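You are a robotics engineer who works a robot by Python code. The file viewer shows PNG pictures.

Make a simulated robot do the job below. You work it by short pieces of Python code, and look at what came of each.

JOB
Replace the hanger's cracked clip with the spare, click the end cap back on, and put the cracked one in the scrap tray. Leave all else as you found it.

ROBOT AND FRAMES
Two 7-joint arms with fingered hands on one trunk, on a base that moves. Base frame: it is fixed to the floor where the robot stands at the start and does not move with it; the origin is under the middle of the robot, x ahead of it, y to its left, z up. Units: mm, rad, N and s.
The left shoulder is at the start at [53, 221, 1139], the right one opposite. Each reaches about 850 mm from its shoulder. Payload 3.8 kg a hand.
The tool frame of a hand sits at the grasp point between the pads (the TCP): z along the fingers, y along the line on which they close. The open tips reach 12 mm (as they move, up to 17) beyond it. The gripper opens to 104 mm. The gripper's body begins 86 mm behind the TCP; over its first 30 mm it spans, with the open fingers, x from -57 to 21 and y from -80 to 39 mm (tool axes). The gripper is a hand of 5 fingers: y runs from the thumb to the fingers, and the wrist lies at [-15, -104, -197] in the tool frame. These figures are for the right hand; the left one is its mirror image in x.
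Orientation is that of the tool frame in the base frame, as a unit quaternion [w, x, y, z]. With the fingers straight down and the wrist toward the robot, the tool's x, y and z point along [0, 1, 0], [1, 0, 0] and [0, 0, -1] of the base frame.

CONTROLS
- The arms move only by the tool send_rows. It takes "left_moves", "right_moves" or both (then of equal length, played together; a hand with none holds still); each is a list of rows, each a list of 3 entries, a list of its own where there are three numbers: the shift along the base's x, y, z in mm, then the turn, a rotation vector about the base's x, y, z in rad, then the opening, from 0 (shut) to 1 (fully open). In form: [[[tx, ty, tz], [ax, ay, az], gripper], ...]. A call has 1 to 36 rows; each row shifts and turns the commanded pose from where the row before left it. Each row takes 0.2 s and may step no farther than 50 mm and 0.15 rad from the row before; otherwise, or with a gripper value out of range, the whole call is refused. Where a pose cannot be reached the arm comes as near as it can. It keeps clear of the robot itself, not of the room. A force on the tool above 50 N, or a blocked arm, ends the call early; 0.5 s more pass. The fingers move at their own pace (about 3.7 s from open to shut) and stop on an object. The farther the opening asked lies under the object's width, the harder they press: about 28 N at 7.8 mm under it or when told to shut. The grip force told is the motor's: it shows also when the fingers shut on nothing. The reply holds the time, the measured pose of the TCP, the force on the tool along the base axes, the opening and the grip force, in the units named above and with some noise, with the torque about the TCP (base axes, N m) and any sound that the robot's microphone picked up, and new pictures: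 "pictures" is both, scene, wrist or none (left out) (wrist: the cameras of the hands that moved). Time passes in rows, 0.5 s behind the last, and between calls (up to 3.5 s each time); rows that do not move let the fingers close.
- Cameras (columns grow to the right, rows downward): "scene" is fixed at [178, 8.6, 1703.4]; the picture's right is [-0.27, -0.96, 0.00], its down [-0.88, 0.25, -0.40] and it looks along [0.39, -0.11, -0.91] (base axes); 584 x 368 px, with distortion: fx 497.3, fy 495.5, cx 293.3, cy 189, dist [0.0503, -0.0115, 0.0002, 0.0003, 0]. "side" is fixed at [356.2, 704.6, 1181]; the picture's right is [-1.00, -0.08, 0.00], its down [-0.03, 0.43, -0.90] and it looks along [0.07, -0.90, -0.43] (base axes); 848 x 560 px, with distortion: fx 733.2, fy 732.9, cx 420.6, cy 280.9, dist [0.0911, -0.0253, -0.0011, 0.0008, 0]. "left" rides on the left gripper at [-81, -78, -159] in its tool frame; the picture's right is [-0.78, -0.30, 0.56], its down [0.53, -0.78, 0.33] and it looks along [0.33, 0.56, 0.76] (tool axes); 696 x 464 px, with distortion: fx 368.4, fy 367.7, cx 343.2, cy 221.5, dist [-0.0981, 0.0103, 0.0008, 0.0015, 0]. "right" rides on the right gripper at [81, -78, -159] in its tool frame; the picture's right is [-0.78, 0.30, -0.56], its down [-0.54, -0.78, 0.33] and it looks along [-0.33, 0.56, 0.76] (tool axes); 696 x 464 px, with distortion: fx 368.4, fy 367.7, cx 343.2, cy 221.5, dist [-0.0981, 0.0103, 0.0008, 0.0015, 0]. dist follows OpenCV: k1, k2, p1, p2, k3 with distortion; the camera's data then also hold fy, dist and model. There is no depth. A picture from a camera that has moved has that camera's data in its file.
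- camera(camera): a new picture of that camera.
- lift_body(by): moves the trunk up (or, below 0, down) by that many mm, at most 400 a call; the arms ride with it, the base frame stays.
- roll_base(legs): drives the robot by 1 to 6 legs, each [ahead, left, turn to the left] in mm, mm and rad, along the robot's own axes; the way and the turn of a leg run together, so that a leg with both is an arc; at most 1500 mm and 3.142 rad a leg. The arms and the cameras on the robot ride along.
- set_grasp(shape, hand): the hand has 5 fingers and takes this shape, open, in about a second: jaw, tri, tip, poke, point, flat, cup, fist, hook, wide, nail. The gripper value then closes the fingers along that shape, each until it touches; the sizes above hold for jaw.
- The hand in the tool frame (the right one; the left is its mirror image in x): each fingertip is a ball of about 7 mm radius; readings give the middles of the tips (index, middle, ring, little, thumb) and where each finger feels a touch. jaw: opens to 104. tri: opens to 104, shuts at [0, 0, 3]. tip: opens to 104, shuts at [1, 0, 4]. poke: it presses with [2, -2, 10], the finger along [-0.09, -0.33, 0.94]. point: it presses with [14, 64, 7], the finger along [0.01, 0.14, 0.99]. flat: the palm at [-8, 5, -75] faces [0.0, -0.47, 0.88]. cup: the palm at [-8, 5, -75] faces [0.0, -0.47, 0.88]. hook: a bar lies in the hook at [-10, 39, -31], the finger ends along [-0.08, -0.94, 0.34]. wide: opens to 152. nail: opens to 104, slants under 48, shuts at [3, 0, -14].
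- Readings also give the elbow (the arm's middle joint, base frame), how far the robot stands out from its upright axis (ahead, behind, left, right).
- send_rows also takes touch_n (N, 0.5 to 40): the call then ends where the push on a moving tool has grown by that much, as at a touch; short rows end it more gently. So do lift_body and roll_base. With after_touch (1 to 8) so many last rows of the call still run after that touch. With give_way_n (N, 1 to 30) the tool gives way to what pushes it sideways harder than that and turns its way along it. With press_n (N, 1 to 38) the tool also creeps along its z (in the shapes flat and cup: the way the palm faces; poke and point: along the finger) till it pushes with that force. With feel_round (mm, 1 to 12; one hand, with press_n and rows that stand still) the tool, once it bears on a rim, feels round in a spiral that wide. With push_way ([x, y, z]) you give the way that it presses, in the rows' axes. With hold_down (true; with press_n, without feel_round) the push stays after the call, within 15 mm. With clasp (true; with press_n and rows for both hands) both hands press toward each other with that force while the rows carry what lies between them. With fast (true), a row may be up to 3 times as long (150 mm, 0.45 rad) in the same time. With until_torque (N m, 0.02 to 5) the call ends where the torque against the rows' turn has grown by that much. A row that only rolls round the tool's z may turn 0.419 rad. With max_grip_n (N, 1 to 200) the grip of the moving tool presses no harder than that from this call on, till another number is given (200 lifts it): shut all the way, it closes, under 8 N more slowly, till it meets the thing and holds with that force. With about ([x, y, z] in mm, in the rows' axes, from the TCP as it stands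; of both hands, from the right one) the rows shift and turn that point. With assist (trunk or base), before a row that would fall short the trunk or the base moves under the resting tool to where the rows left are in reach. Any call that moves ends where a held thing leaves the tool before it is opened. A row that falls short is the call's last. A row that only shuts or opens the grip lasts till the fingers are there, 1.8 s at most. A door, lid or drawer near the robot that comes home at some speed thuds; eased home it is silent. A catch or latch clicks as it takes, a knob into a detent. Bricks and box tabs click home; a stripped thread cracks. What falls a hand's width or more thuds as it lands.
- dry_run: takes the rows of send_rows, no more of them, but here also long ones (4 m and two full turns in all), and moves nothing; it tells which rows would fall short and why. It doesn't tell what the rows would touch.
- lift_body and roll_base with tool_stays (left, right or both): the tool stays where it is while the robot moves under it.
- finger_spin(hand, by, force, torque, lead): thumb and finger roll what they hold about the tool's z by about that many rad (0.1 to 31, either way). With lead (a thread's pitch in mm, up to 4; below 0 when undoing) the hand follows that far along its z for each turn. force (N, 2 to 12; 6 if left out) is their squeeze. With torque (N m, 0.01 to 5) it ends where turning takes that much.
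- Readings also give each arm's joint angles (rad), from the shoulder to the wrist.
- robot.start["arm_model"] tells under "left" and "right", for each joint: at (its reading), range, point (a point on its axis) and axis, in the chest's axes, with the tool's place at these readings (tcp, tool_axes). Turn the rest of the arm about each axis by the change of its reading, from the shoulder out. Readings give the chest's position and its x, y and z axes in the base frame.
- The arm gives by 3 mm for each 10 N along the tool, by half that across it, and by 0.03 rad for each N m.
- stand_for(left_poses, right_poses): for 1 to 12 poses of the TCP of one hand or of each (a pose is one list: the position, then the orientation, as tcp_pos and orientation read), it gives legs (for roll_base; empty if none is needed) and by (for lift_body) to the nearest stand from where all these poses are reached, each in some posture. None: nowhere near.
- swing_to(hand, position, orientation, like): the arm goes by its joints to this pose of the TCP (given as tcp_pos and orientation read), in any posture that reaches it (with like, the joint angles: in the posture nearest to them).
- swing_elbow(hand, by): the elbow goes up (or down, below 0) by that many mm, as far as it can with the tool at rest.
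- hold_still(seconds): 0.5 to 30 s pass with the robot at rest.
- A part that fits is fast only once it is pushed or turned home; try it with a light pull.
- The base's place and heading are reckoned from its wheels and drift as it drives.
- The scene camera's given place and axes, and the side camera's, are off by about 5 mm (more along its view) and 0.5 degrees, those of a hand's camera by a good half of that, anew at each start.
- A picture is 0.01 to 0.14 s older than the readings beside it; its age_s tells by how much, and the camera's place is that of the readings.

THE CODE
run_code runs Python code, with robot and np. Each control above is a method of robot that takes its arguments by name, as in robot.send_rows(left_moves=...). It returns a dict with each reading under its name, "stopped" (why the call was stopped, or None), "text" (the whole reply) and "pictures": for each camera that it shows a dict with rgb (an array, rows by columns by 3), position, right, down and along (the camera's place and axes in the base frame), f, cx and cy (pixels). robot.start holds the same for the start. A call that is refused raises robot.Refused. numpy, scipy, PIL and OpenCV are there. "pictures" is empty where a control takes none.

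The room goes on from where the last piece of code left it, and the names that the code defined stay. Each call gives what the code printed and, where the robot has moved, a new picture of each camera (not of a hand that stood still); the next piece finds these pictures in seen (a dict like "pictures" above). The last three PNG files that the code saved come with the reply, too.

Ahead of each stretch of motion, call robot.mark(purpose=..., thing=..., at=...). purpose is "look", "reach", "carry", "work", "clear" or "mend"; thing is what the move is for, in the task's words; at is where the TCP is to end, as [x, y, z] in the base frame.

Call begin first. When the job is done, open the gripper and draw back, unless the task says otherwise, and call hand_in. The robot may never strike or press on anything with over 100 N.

Request:
begin()

```text
The code runs in /workdir/runs/start0.
time_s: 0.0
left_tcp_pos: [561.5, -8.5, 916.1]
left_orientation: [0.0, 0.707, 0.707, 0.0]
left_contact_force: [0.3, -0.5, 0.8]
left_wrist_torque: [0.01, -0.02, -0.04]
left_opening: 103.6
left_grasp_force: 0.1
left_shape: jaw
left_fingertips: [[-5.8, 58.1, 2.8], [10.7, 59.0, 3.8], [28.2, 60.0, 0.0], [43.1, 56.9, -18.6], [-0.1, -58.9, 2.4]]
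left_joint angles: [0.897, 0.035, -0.675, 1.682, 0.091, -1.74, 0.688]
left_elbow: [270.0, 211.2, 940.0]
right_tcp_pos: [376.1, -374.7, 880.7]
right_orientation: [0.0, 0.707, 0.707, 0.0]
right_contact_force: [0.4, 1.0, -0.7]
right_wrist_torque: [-0.01, 0.0, 0.02]
right_opening: 103.8
right_grasp_force: 0.1
right_shape: jaw
right_fingertips: [[5.9, 58.6, 2.8], [-10.7, 59.2, 4.2], [-27.9, 59.2, -0.2], [-42.6, 56.2, -19.5], [0.4, -59.1, 1.4]]
right_joint angles: [0.309, 2.26, -0.716, 2.398, 0.78, -0.3, 1.326]
right_elbow: [49.6, -459.5, 1311.6]
trunk travel left (down, up): [-217.0, 239.0]
robot x, y, heading: [3.2, 1.0, -0.005]
stands out: [638.0, 371.0, 350.0, 533.0]
chest position: [13.2, -1.0, 1143.2]
chest axes: [[0.9887, 0.0, -0.1501], [0.0, 1.0, 0.0001], [0.1501, -0.0001, 0.9887]]
at 0 s; pictures: scene, right, left, side
```

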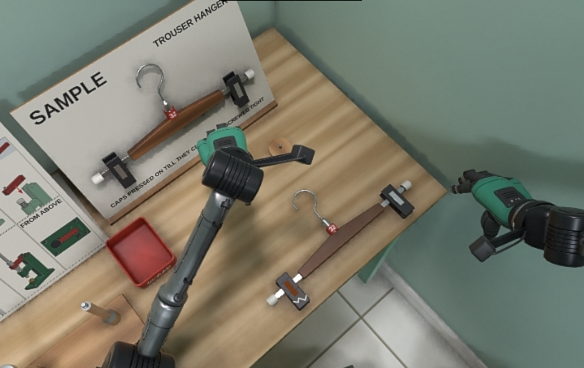

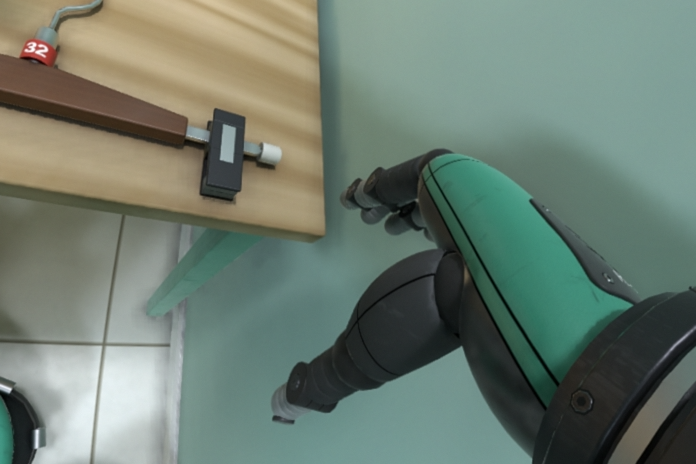

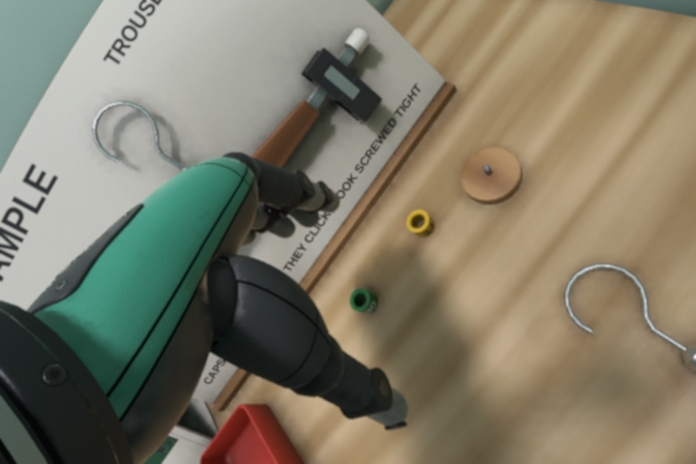

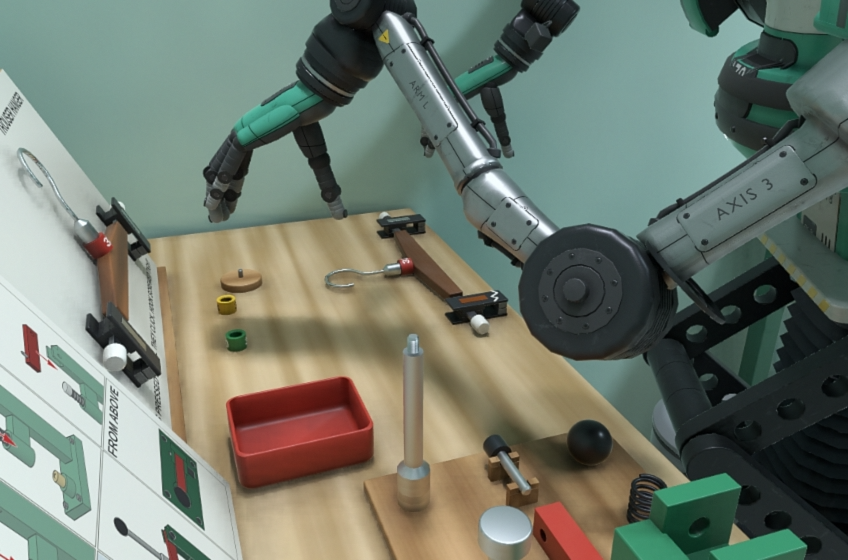

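```python
from PIL import Image
import cv2, os
print(robot.start.keys())
P=robot.start['pictures']
for k,v in P.items():
    print(k,{a:(b if a!='rgb' else b.shape) for a,b in v.items()})
def save(img,name,box=None,s=3):
    im=Image.fromarray(img)
    if box: im=im.crop(box)
    im=im.resize((int(im.width*s),int(im.height*s)),Image.LANCZOS)
    im.save(name)
save(P['scene']['rgb'],'a.png',None,2.5)
save(P['scene']['rgb'],'b.png',(240,160,440,330),6)
save(P['side']['rgb'],'c.png',(300,190,540,360),5)
print(robot.start['arm_model'])
print(os.getcwd())
```

```text
dict_keys(['stopped', 'text', 'time_s', 'left_tcp_pos', 'left_orientation', 'left_contact_force', 'left_wrist_torque', 'left_opening', 'left_grasp_force', 'left_shape', 'left_fingertips', 'left_joint angles', 'left_elbow', 'right_tcp_pos', 'right_orientation', 'right_contact_force', 'right_wrist_torque', 'right_opening', 'right_grasp_force', 'right_shape', 'right_fingertips', 'right_joint angles', 'right_elbow', 'trunk travel left (down, up)', 'robot x, y, heading', 'stands out', 'chest position', 'chest axes', 'pictures', 'arm_model'])
scene {'position': array([ 178. ,    8.6, 1703.4]), 'right': array([-0.2682, -0.9634,  0.    ]), 'down': array([-0.8811,  0.2453, -0.4044]), 'along': array([ 0.3896, -0.1084, -0.9146]), 'f': 497.3, 'cx': 293.3, 'cy': 189.0, 'fy': 495.5, 'dist': array([ 0.0503, -0.0115,  0.0002,  0.0003,  0.    ]), 'model': 'radial', 'age_s': 0.025, 'rgb': (368, 584, 3)}
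right {'position': array([ 297.7, -294.4, 1040.8]), 'right': array([ 0.2947, -0.7764,  0.557 ]), 'down': array([-0.7772, -0.534 , -0.333 ]), 'along': array([ 0.556 , -0.3348, -0.7608]), 'f': 368.4, 'cx': 343.2, 'cy': 221.5, 'fy': 367.7, 'dist': array([-0.0981,  0.0103,  0.0008,  0.0015,  0.    ]), 'model': 'radial', 'age_s': 0.042, 'rgb': (464, 696, 3)}
left {'position': array([ 483.1,  -89.3, 1075.3]), 'right': array([-0.2963, -0.7757, -0.5572]), 'down': array([-0.7773,  0.5349, -0.3313]), 'along': array([ 0.555 ,  0.335 , -0.7614]), 'f': 368.4, 'cx': 343.2, 'cy': 221.5, 'fy': 367.7, 'dist': array([-0.0981,  0.0103,  0.0008,  0.0015,  0.    ]), 'model': 'radial', 'age_s': 0.044, 'rgb': (464, 696, 3)}
side {'position': array([ 356.2,  704.6, 1181. ]), 'right': array([-0.9966, -0.0818,  0.    ]), 'down': array([-0.0349,  0.4257, -0.9042]), 'along': array([ 0.074 , -0.9012, -0.4271]), 'f': 733.2, 'cx': 420.6, 'cy': 280.9, 'fy': 732.9, 'dist': array([ 0.0911, -0.0253, -0.0011,  0.0008,  0.    ]), 'model': 'radial', 'age_s': 0.05, 'rgb': (560, 848, 3)}
{'left': {'at': [0.89623, 0.03403, -0.67597, 1.68302, 0.09041, -1.73922, 0.68679], 'range': [[-1.15192, 2.96706], [-0.40143, 2.56563], [-2.56563, 2.56563], [0.03491, 2.51327], [-2.86234, 2.86234], [-2.00713, 2.00713], [-3.00197, 3.00197]], 'point': [[39.7, 152.2, 0.2], [39.7, 221.2, 0.2], [108.1, 224.2, -54.5], [282.6, 212.7, -164.4], [350.6, 146.0, -111.2], [442.7, 6.6, 36.5], [482.0, 6.6, -2.0]], 'axis': [[0.0, -1.0, 0.0001], [0.6243, 0.0001, 0.7812], [-0.7807, -0.034, 0.624], [-0.3699, -0.7797, -0.5052], [-0.4131, 0.6251, -0.6622], [-0.4434, -0.7733, -0.4532], [-0.7149, 0.0001, 0.6992]], 'slides': [False, False, False, False, False, False, False], 'tcp': [575.6, -8.5, -142.9], 'tool_axes': [[0.0001, 1.0, -0.0001], [0.9887,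 -0.0001, 0.1501], [0.1501, -0.0001, -0.9887]]}, 'right': {'at': [0.30927, 2.2595, -0.71541, 2.39861, 0.77999, -0.29967, 1.32593], 'range': [[-1.15192, 2.96706], [-0.40143, 2.56563], [-2.56563, 2.56563], [0.03491, 2.51327], [-2.86234, 2.86234], [-2.00713, 2.00713], [-3.00197, 3.00197]], 'point': [[39.7, -152.0, 0.2], [39.7, -221.0, 0.3], [22.8, -288.6, 53.3], [9.0, -458.8, 169.6], [101.1, -453.2, 111.5], [264.7, -389.3, -26.0], [304.0, -389.3, -64.5]], 'axis': [[0.0, -1.0, 0.0001], [-0.9525, 0.0, -0.3045], [-0.1935, -0.772, 0.6054], [0.4472, 0.4798, 0.7548], [0.7332, 0.2866, -0.6166], [0.6782, -0.2421, 0.6939], [0.7152, 0.0002, -0.6989]], 'slides': [False, False, False, False, False, False, False], 'tcp': [397.6, -374.2, -205.3], 'tool_axes': [[-0.0004, 1.0, -0.0001], [0.9886, 0.0004, 0.1506], [0.1506, 0.0, -0.9886]]}}
/workdir/runs/start0
at 0 s; pictures: a.png, b.png, c.png
```

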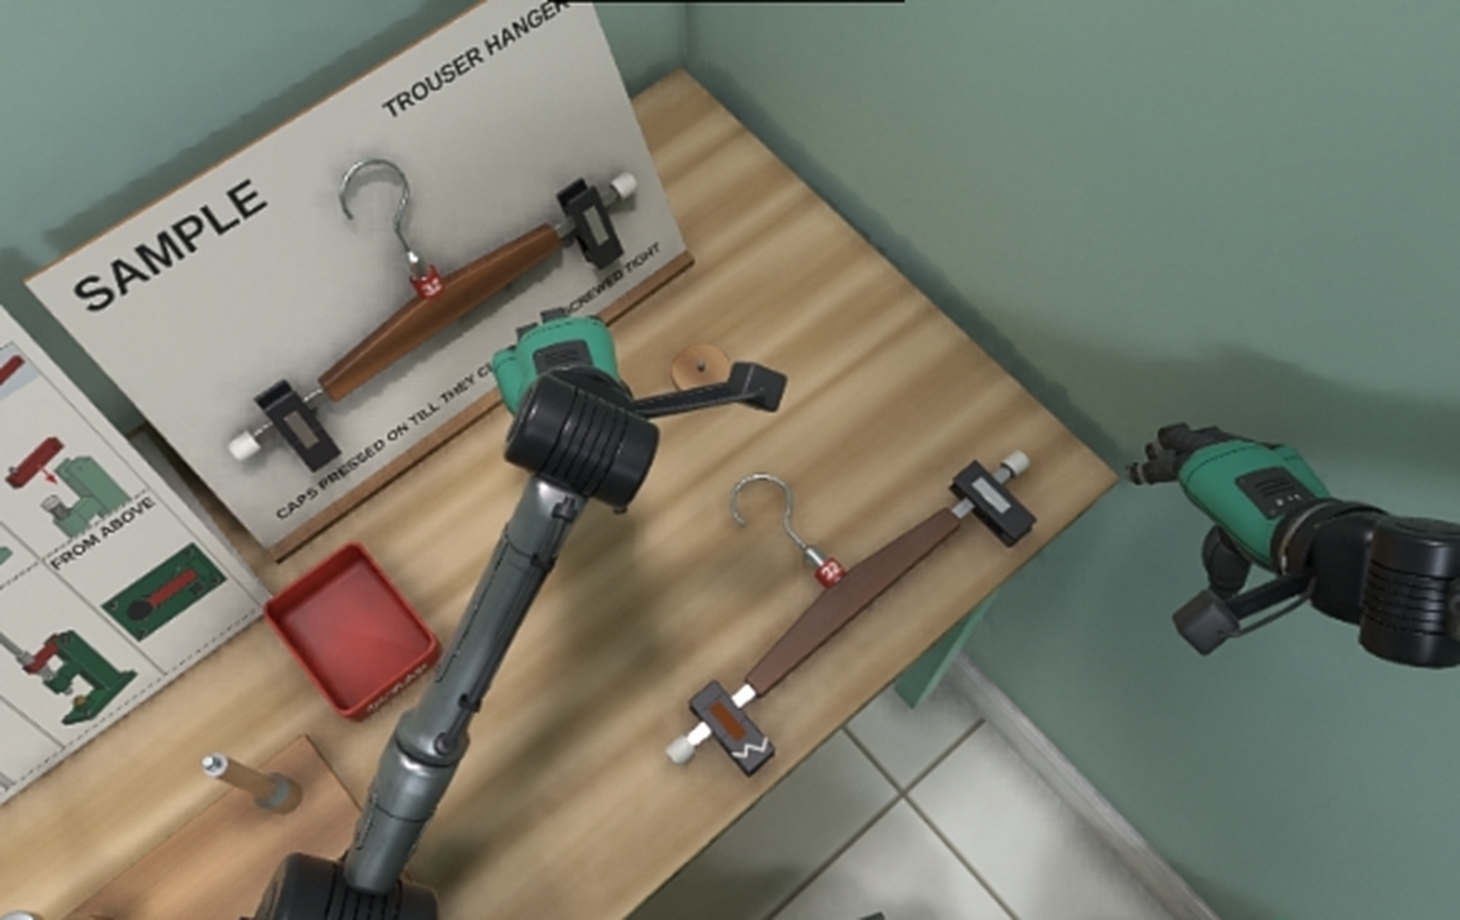

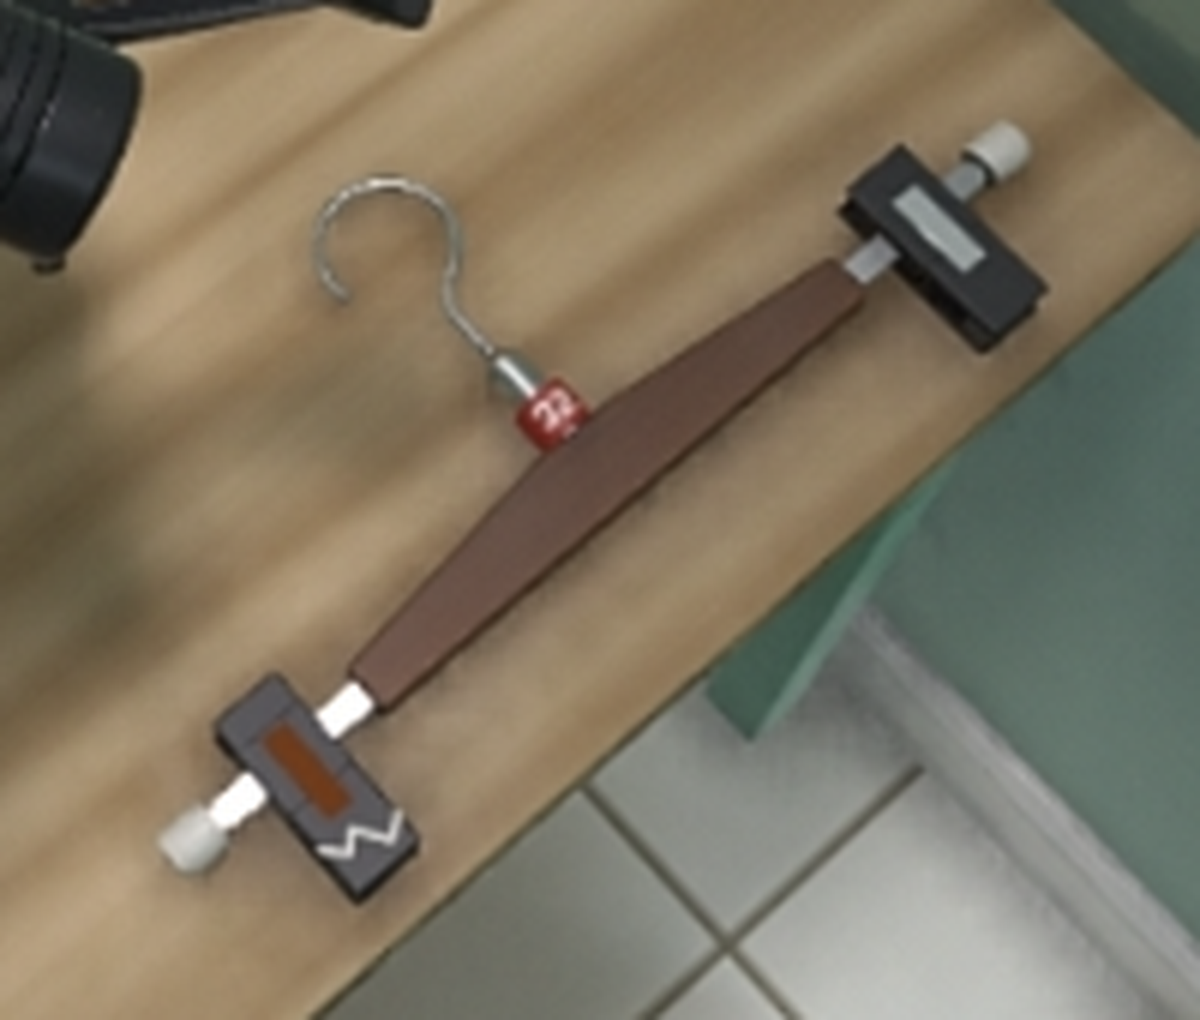

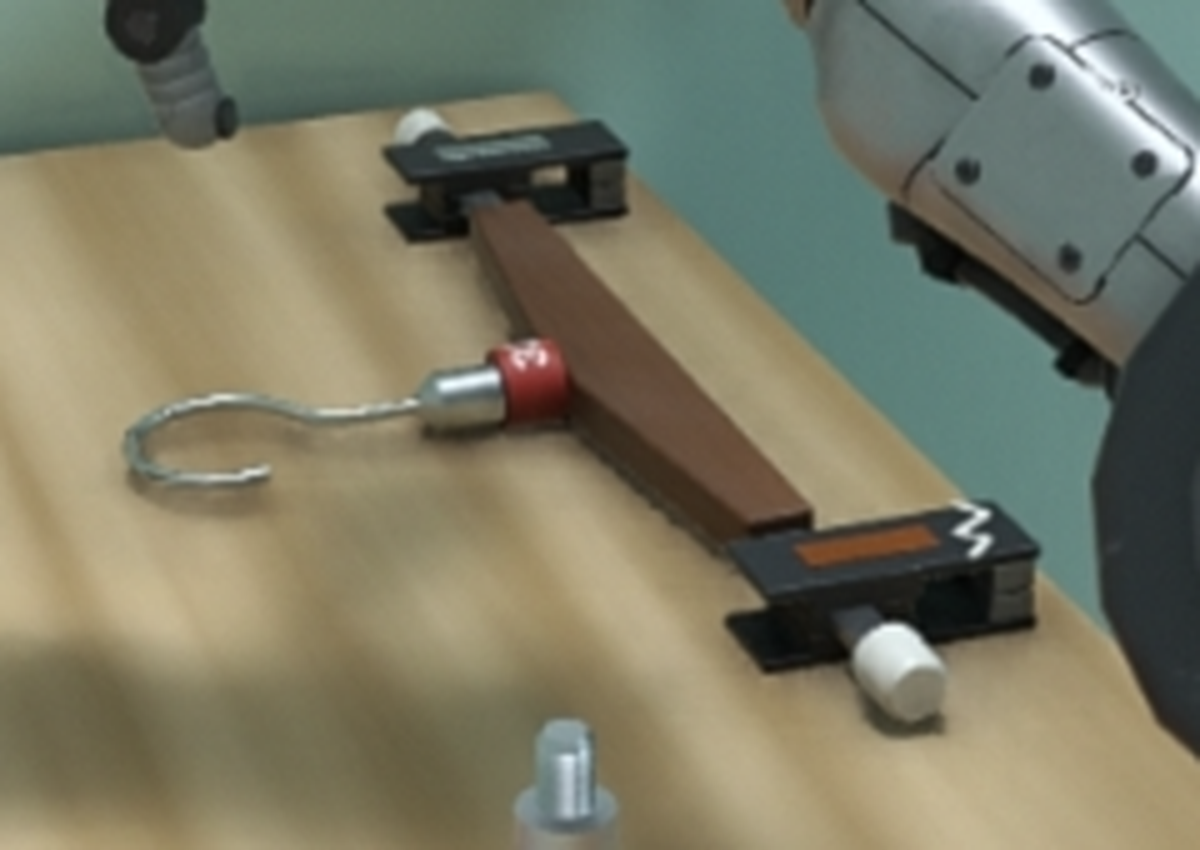

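```python
save(P['side']['rgb'],'a.png',None,2)
save(P['left']['rgb'],'b.png',None,2)
save(P['right']['rgb'],'c.png',(0,0,348,260),4)
```

```text
at 0 s; pictures: a.png, b.png, c.png
```

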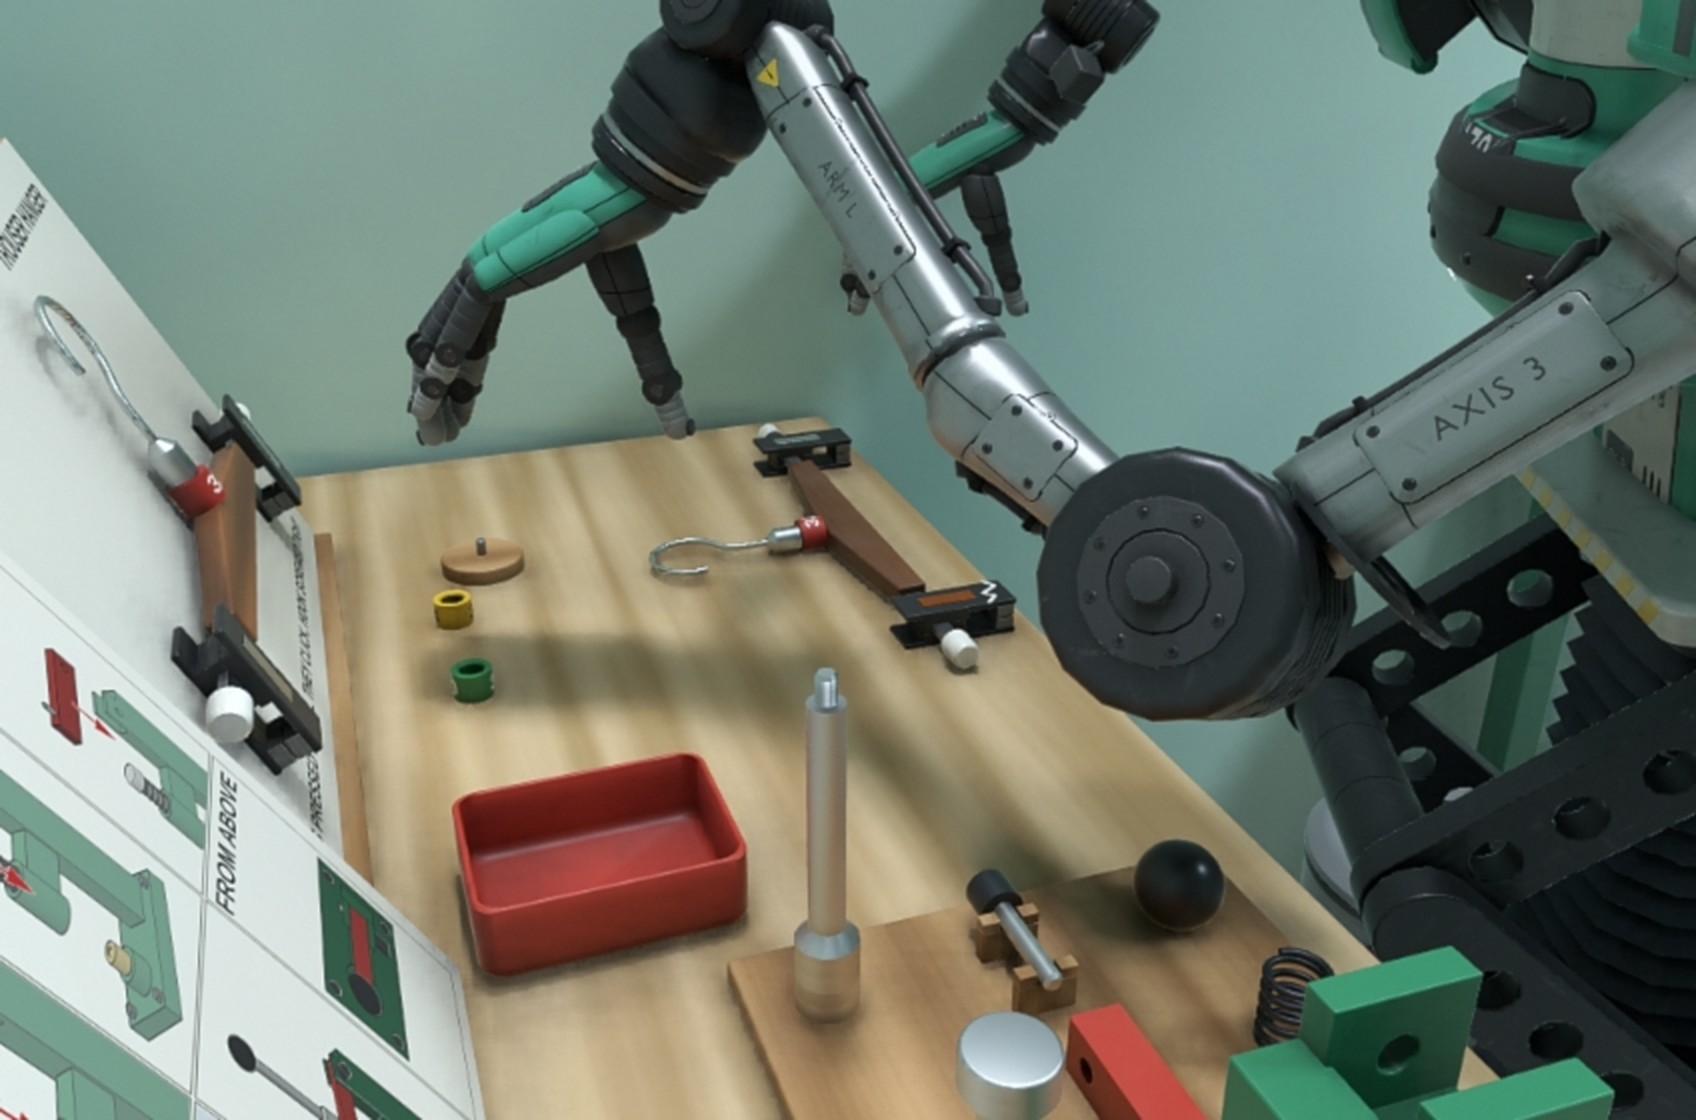

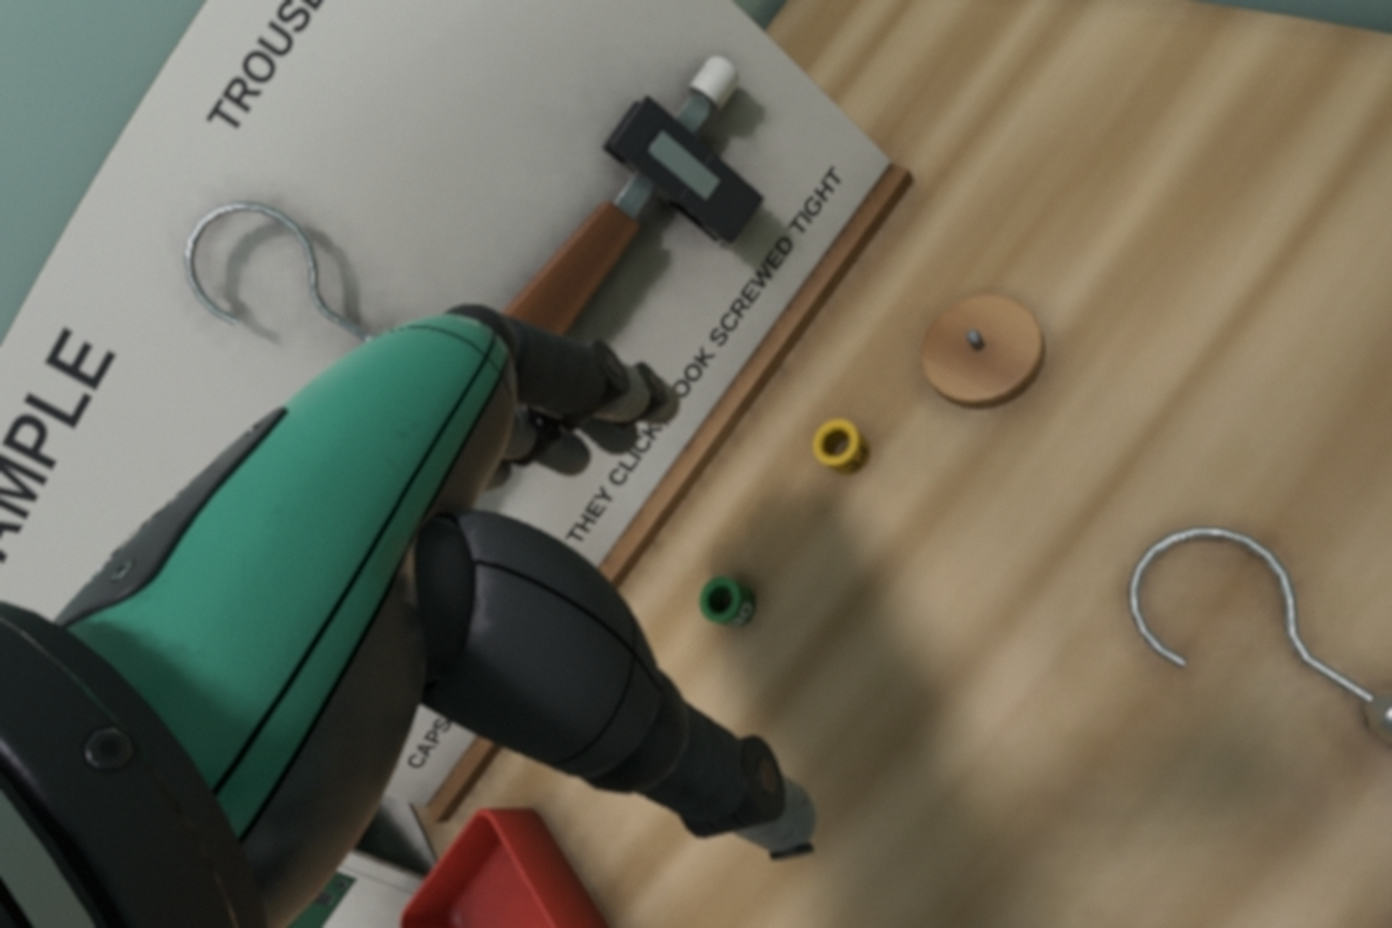

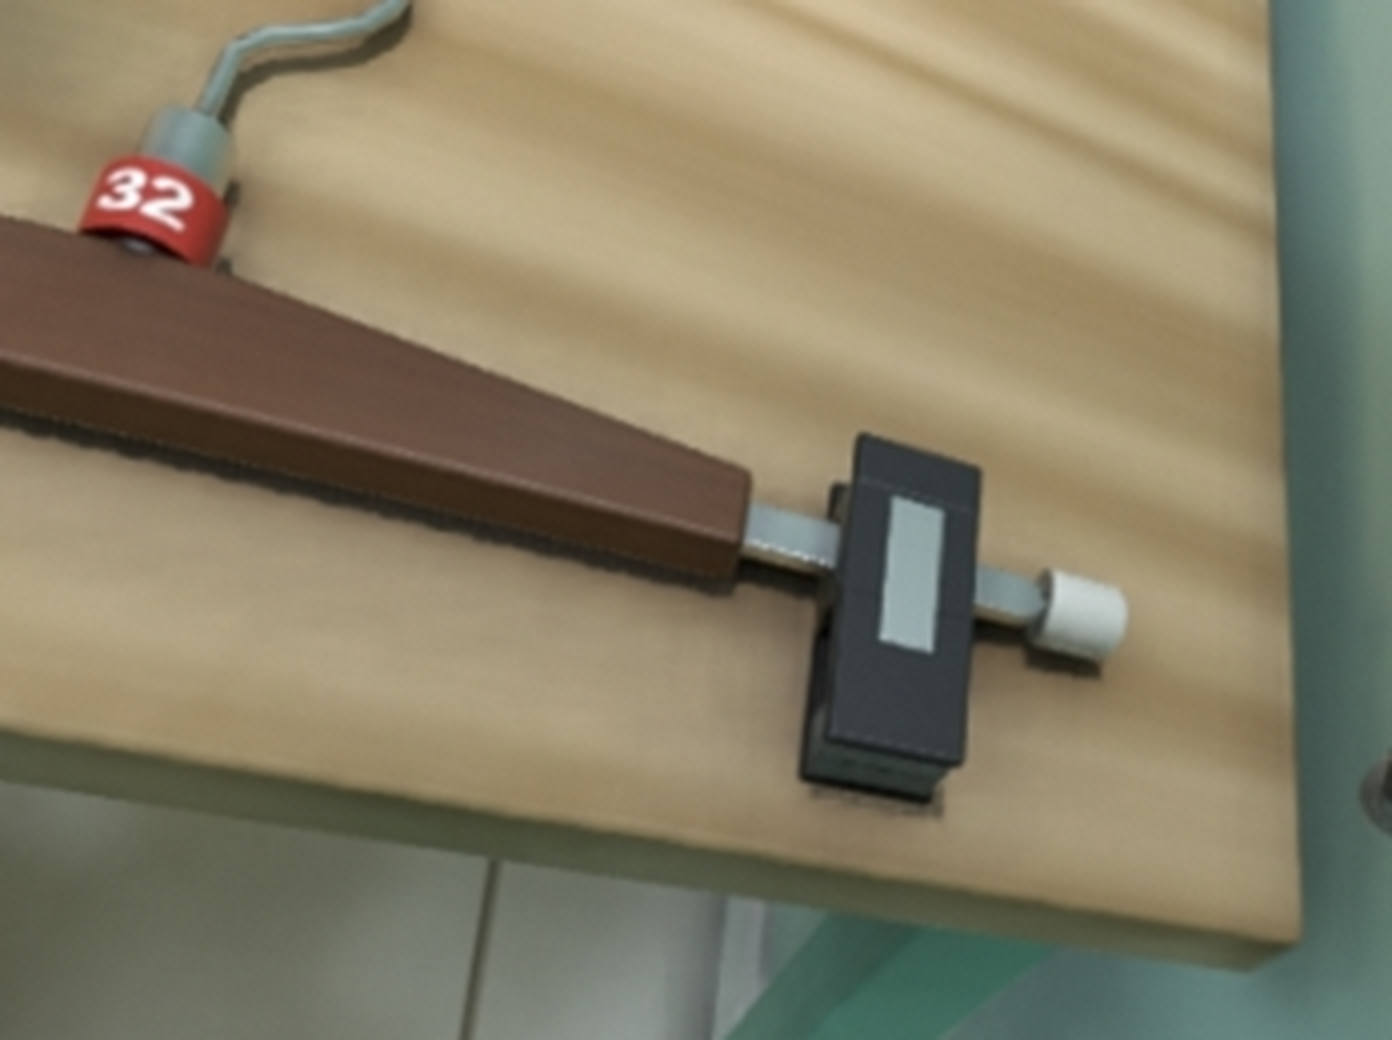

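```python
def K(c): return np.array([[c['f'],0,c['cx']],[0,c.get('fy',c['f']),c['cy']],[0,0,1.]])
def Rm(c): return np.array([c['right'],c['down'],c['along']],float)
def ray(c,uv):
    p=cv2.undistortPointsIter(np.array([[uv]],float),K(c),np.array(c['dist'],float),None,None,(3,100,1e-9))[0,0]
    d=Rm(c).T@np.array([p[0],p[1],1]); return np.array(c['position'],float),d/np.linalg.norm(d)
def proj(c,X):
    X=np.atleast_2d(np.array(X,float)); Xc=(X-c['position'])@Rm(c).T
    uv,_=cv2.projectPoints(Xc,np.zeros(3),np.zeros(3),K(c),np.array(c['dist'],float)); return uv[:,0]
def onz(c,uv,z):
    o,d=ray(c,uv); return o+d*(z-o[2])/d[2]
def tri(obs):
    A=np.zeros((3,3));b=np.zeros(3);rs=[]
    for c,uv in obs:
        o,d=ray(c,uv);M=np.eye(3)-np.outer(d,d);A+=M;b+=M@o;rs.append((o,M))
    X=np.linalg.solve(A,b); return X,[round(float(np.linalg.norm(M@(X-o))),1) for o,M in rs]
np.set_printoptions(precision=2,suppress=True)
S,D,L,R=P['scene'],P['side'],P['left'],P['right']
print('pin top',tri([(S,(280.4,146.4)),(D,(240.5,269.5)),(L,(486.5,168))]))
print('table corner',tri([(S,(447,191.5)),(D,(410,208.3)),(R,(325,235))]))
print('cap R',tri([(S,(406.3,185.2)),(D,(384.5,216)),(R,(270,153.5))]))
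print('cap L',tri([(S,(272,300)),(D,(479.5,324.5))]))
print('ring',tri([(S,(332.3,229.2)),(D,(406,266.5)),(R,(39,54))]))
print('hook tip',tri([(S,(298,210)),(D,(353.5,284.5)),(L,(592,332))]))
print('yellow top',tri([(D,(226,298.5)),(L,(418.5,221.5))]))
print('green top',tri([(D,(235.5,333.5)),(L,(360.5,299.5))]))
```

```text
pin top (array([ 648.62, -101.01,  807.1 ]), [9.9, 3.8, 6.3])
table corner (array([ 468.8 , -395.36,  786.18]), [11.6, 5.4, 6.8])
cap R (array([ 498.89, -317.93,  799.36]), [11.4, 5.0, 7.8])
cap L (array([355.78,  -1.86, 797.68]), [6.2, 6.2])
ring (array([ 451.94, -148.98,  796.7 ]), [10.0, 6.9, 3.5])
hook tip (array([508.91, -97.4 , 795.86]), [9.3, 5.2, 4.9])
yellow top (array([640.45, -33.61, 799.33]), [1.4, 1.4])
green top (array([605.28,  43.98, 798.57]), [1.0, 1.0])
at 0 s; pictures: none, as the robot has not moved
```

```python
def ortho(c,z,xr=(100,850),yr=(-450,700),res=1.0):
    xs=np.arange(xr[1],xr[0],-res);ys=np.arange(yr[1],yr[0],-res)
    XX,YY=np.meshgrid(xs,ys,indexing='ij')
    X=np.stack([XX,YY,np.full_like(XX,z)],-1).reshape(-1,3)
    Xc=(X-c['position'])@Rm(c).T
    x=Xc[:,0]/Xc[:,2];y=Xc[:,1]/Xc[:,2];r2=x*x+y*y
    k1,k2,p1,p2,k3=c['dist'];f=1+k1*r2+k2*r2*r2
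    u=(x*f+2*p1*x*y+p2*(r2+2*x*x))*c['f']+c['cx'];v=(y*f+p1*(r2+2*y*y)+2*p2*x*y)*c['fy']+c['cy']
    bad=(Xc[:,2]<=0)|(r2>2.0);u[bad]=-100
    return cv2.remap(c['rgb'],u.reshape(XX.shape).astype(np.float32),v.reshape(XX.shape).astype(np.float32),cv2.INTER_CUBIC)
def grid(im,xr,yr,res,step=100):
    im=im.copy()
    for x in np.arange(np.ceil(xr[0]/step)*step,xr[1],step):
        r=int(round((xr[1]-x)/res));cv2.line(im,(0,r),(im.shape[1],r),(0,255,255),1);cv2.putText(im,str(int(x)),(2,r-2),0,0.45,(255,255,0),1)
    for y in np.arange(np.ceil(yr[0]/step)*step,yr[1],step):
        r=int(round((yr[1]-y)/res));cv2.line(im,(r,0),(r,im.shape[0]),(0,255,255),1);cv2.putText(im,str(int(y)),(r+2,12),0,0.45,(255,255,0),1)
    return im
xr=(100,850);yr=(-450,700)
for n,c in zip('abc',(S,D,L)):
    Image.fromarray(grid(ortho(c,785),xr,yr,1)).save(n+'.png')
```

```text
at 0 s; pictures: a.png, b.png, c.png
```

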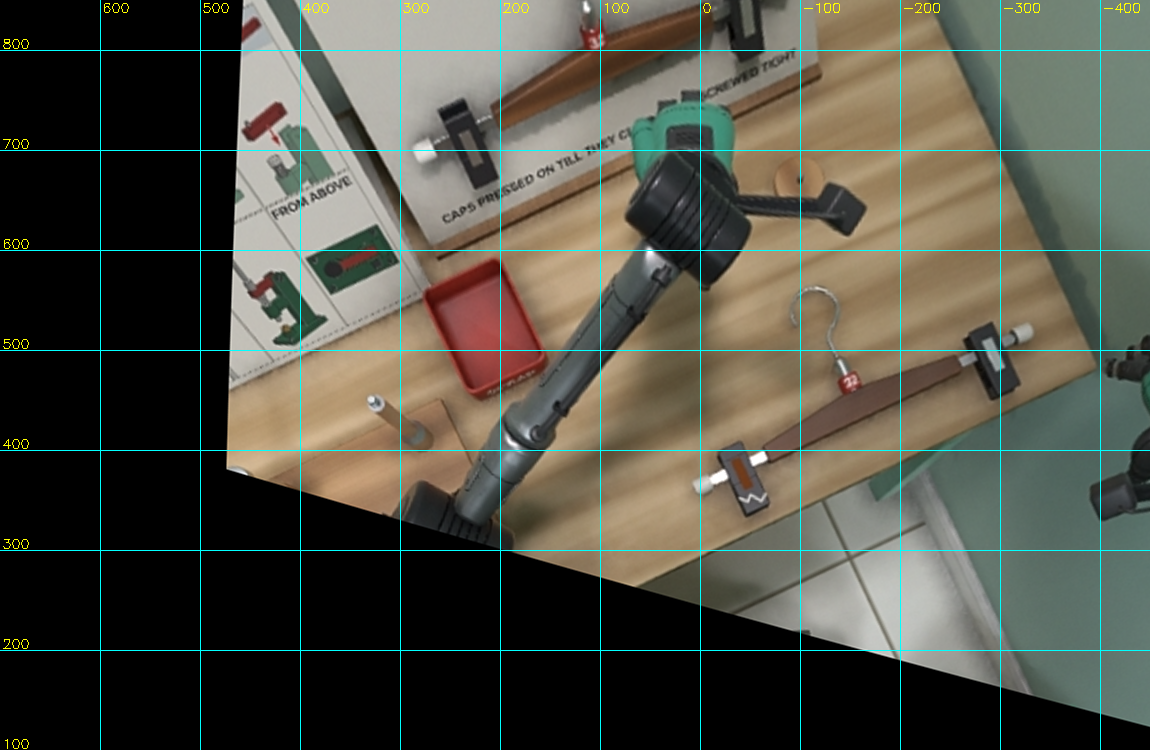

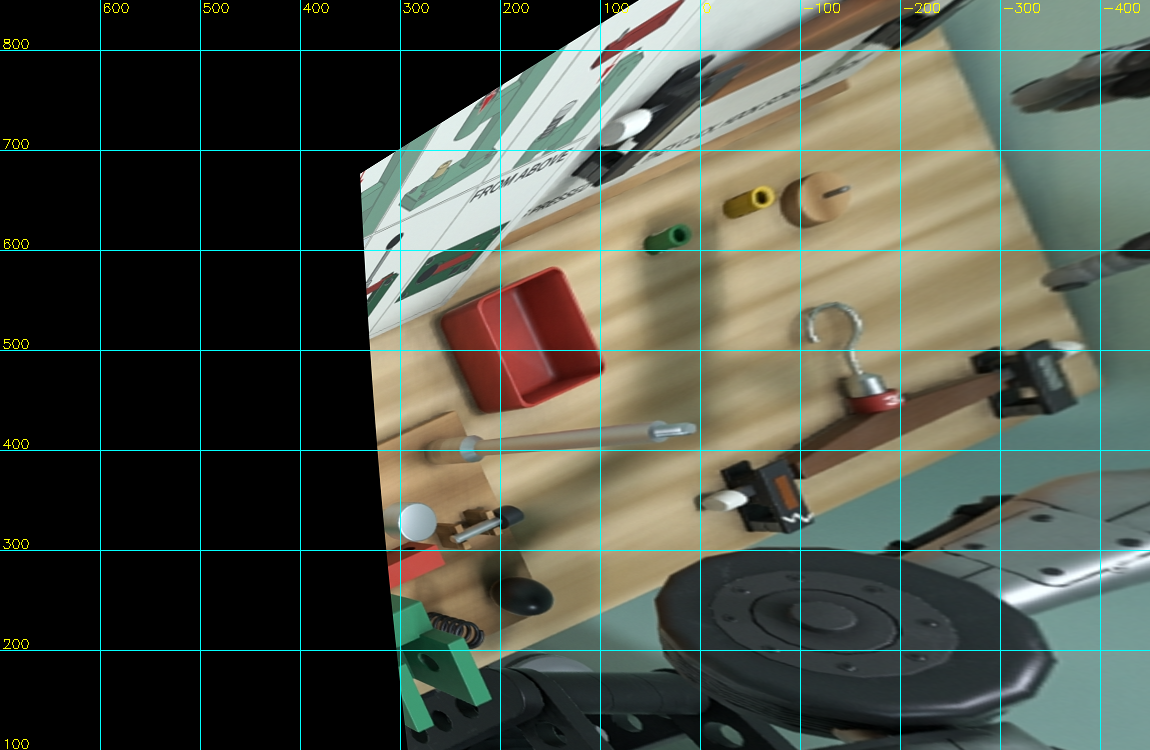

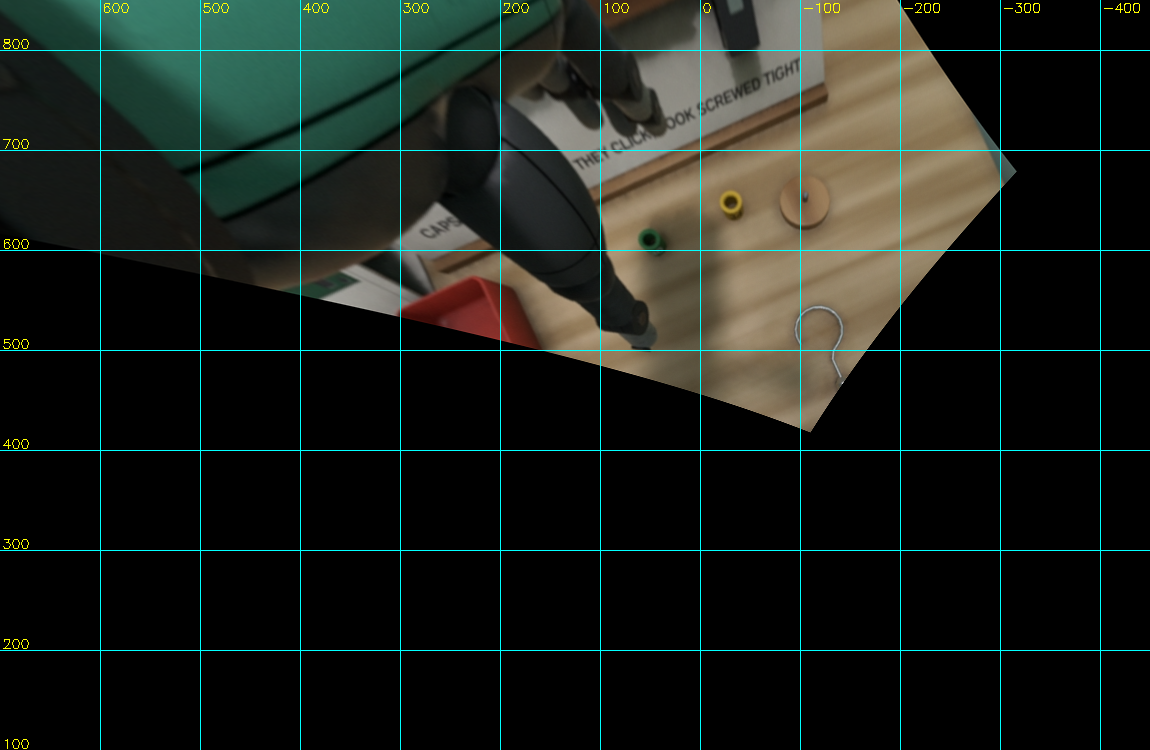

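```python
def shot(name,n=1):
    cs=[robot.camera(camera=name)['pictures'][name] for i in range(n)]
    c=dict(cs[-1]);c['rgb']=np.clip(np.mean([k['rgb'].astype(float) for k in cs],0)+.5,0,255).astype(np.uint8)
    for k in('position','right','down','along'): c[k]=np.mean([q[k] for q in cs],0)
    return c
r=robot.camera(camera='scene');print(r['text'])
S0=shot('scene',6);D0=shot('side',6);L0=shot('left',6);R0=shot('right',6)
def gam(im,g=0.6): return (255*(im/255.)**g).astype(np.uint8)
save(gam(S0['rgb']),'a.png',(0,140,260,368),5)
save(gam(D0['rgb']),'b.png',(340,320,848,560),3)
save(gam(D0['rgb']),'c.png',(0,130,300,430),4)
print(robot.camera(camera='scene')['text'])
```

```text
taken
taken
at 0 s; pictures: a.png, b.png, c.png
```

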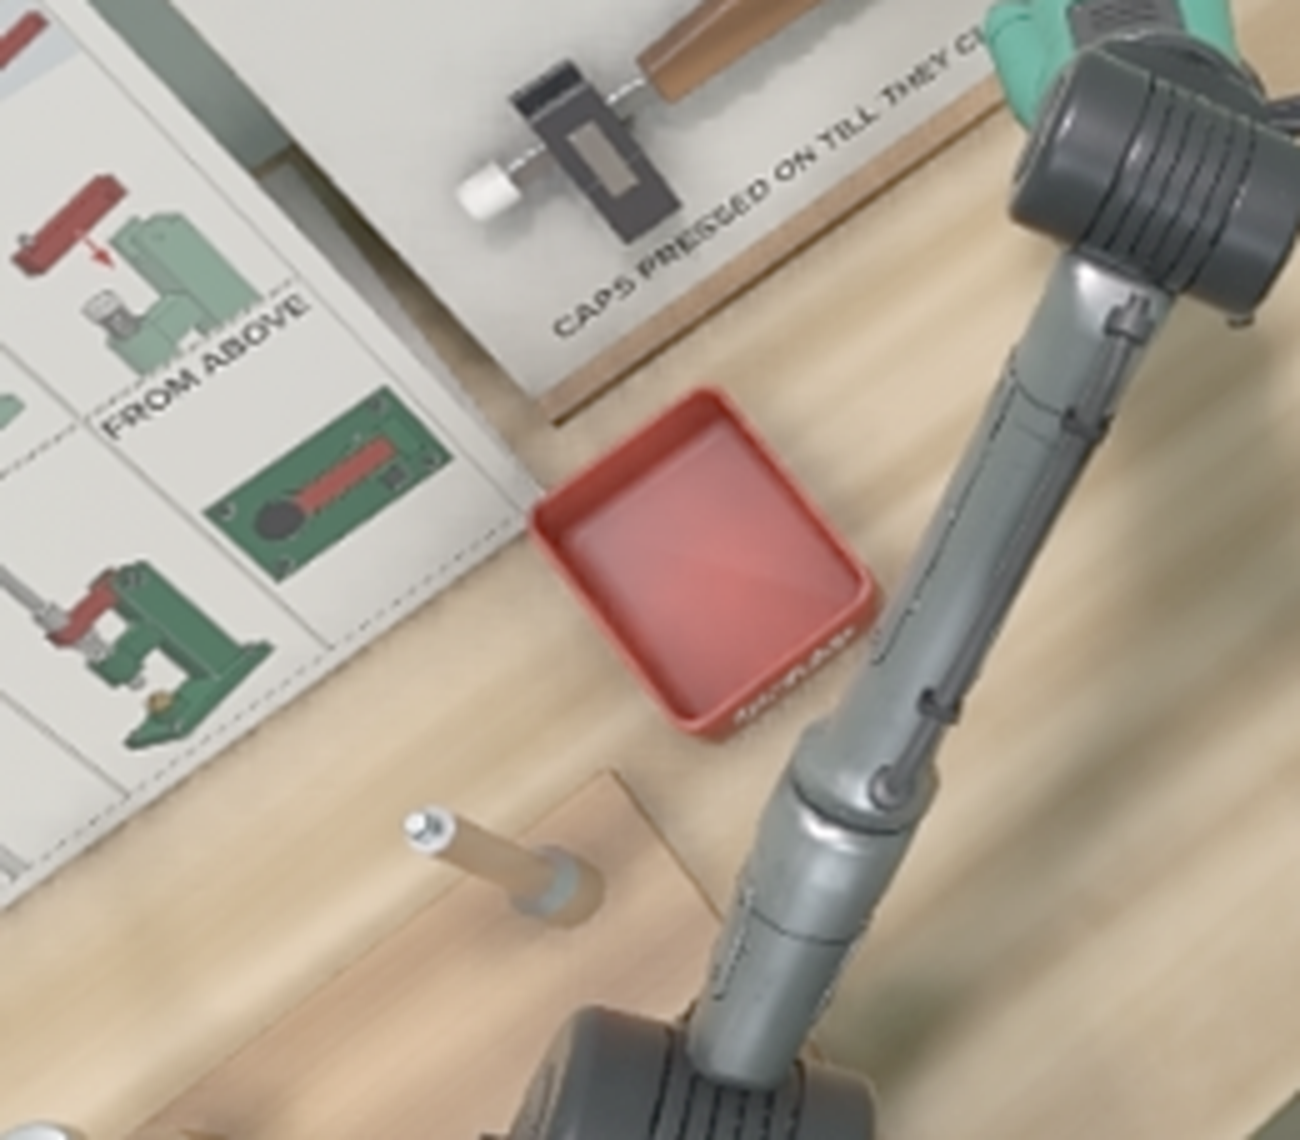

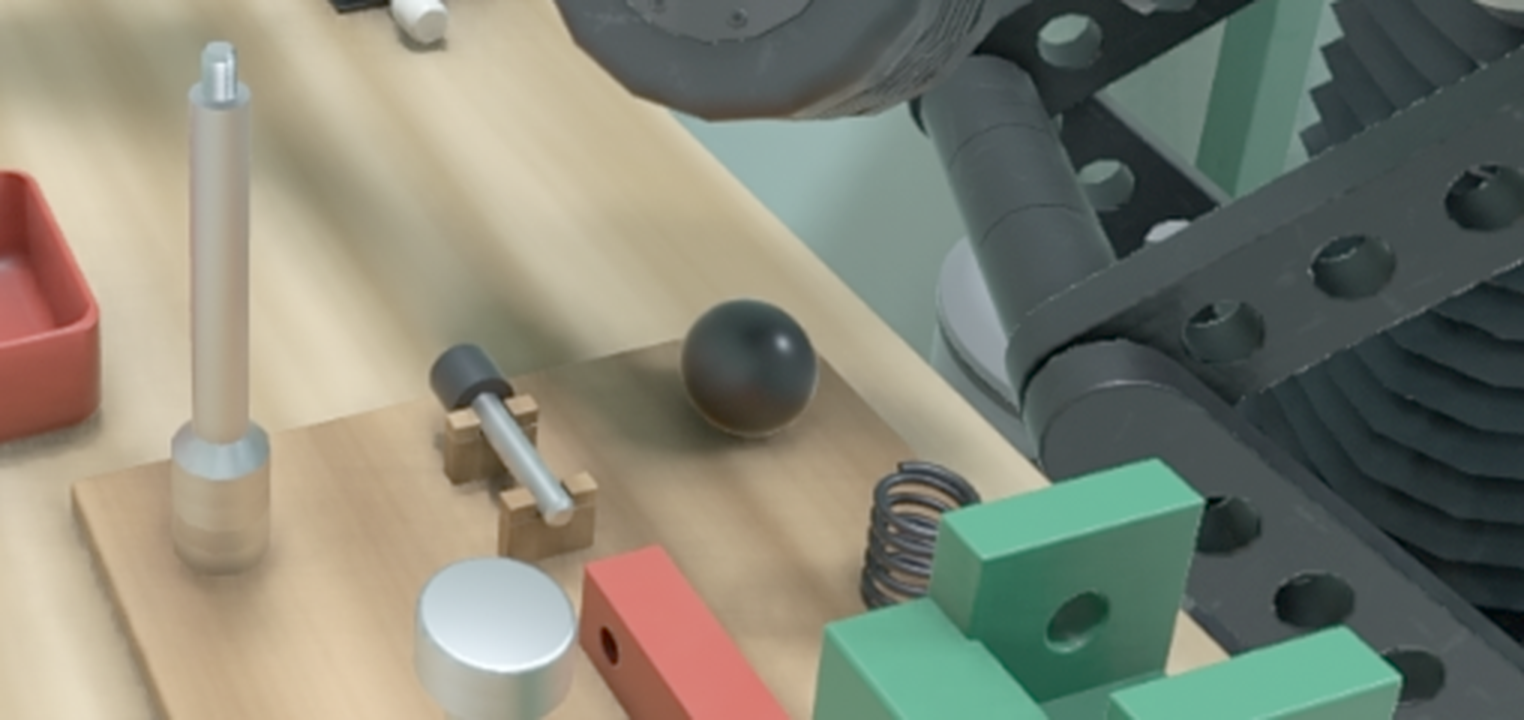

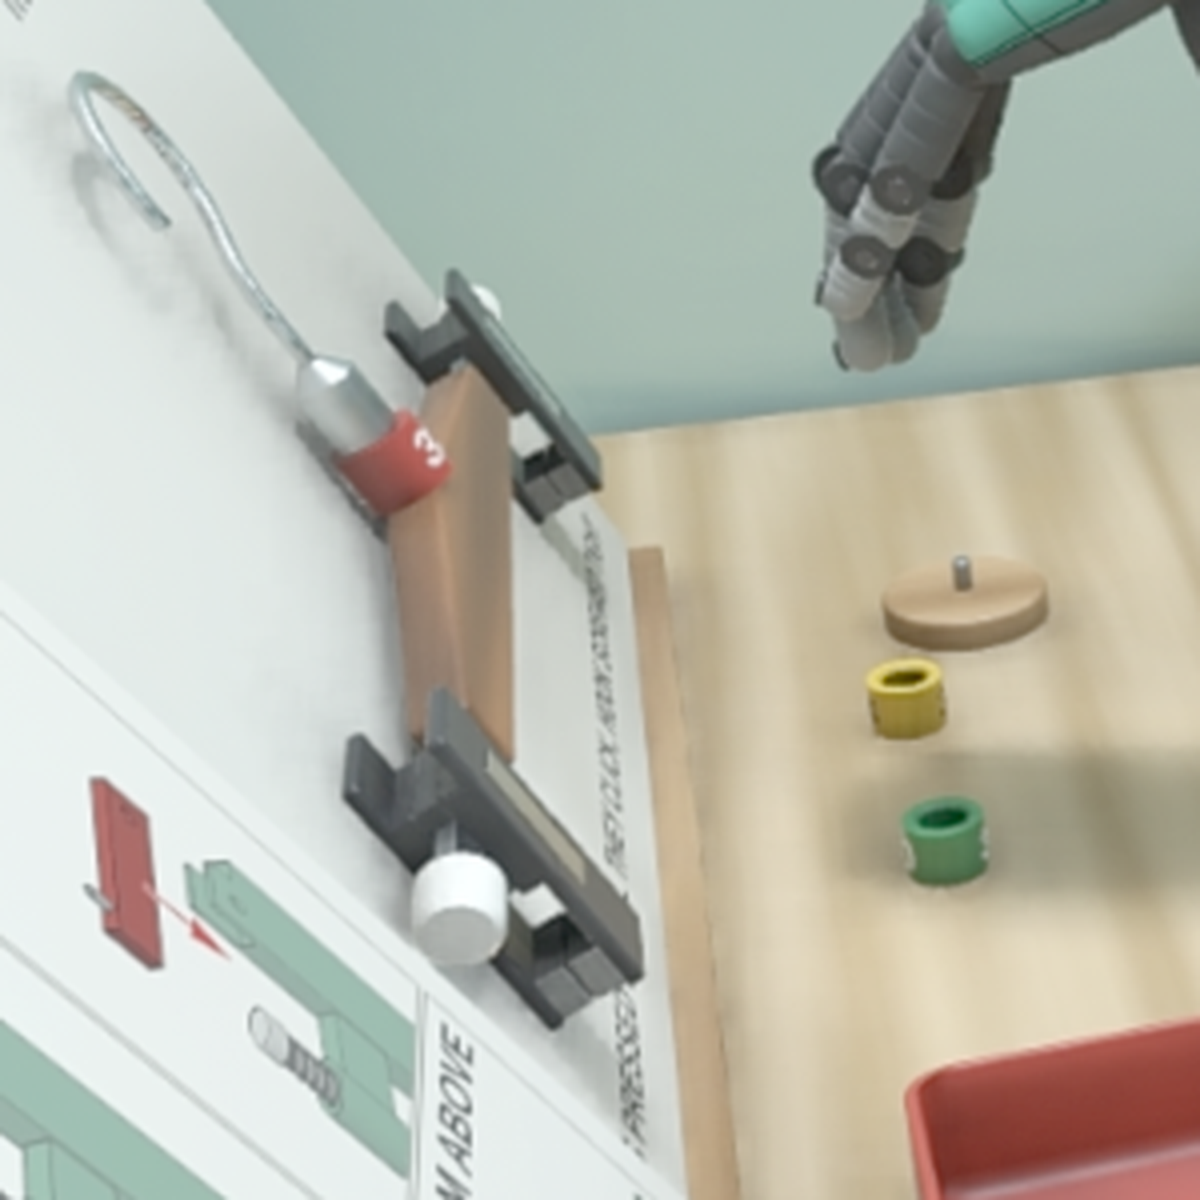

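```python
save(gam(D0['rgb']),'a.png',(620,0,848,300),4)
save(gam(D0['rgb']),'b.png',(620,220,848,500),4)
save(gam(R0['rgb']),'c.png',None,2)
```

```text
at 0 s; pictures: a.png, b.png, c.png
```

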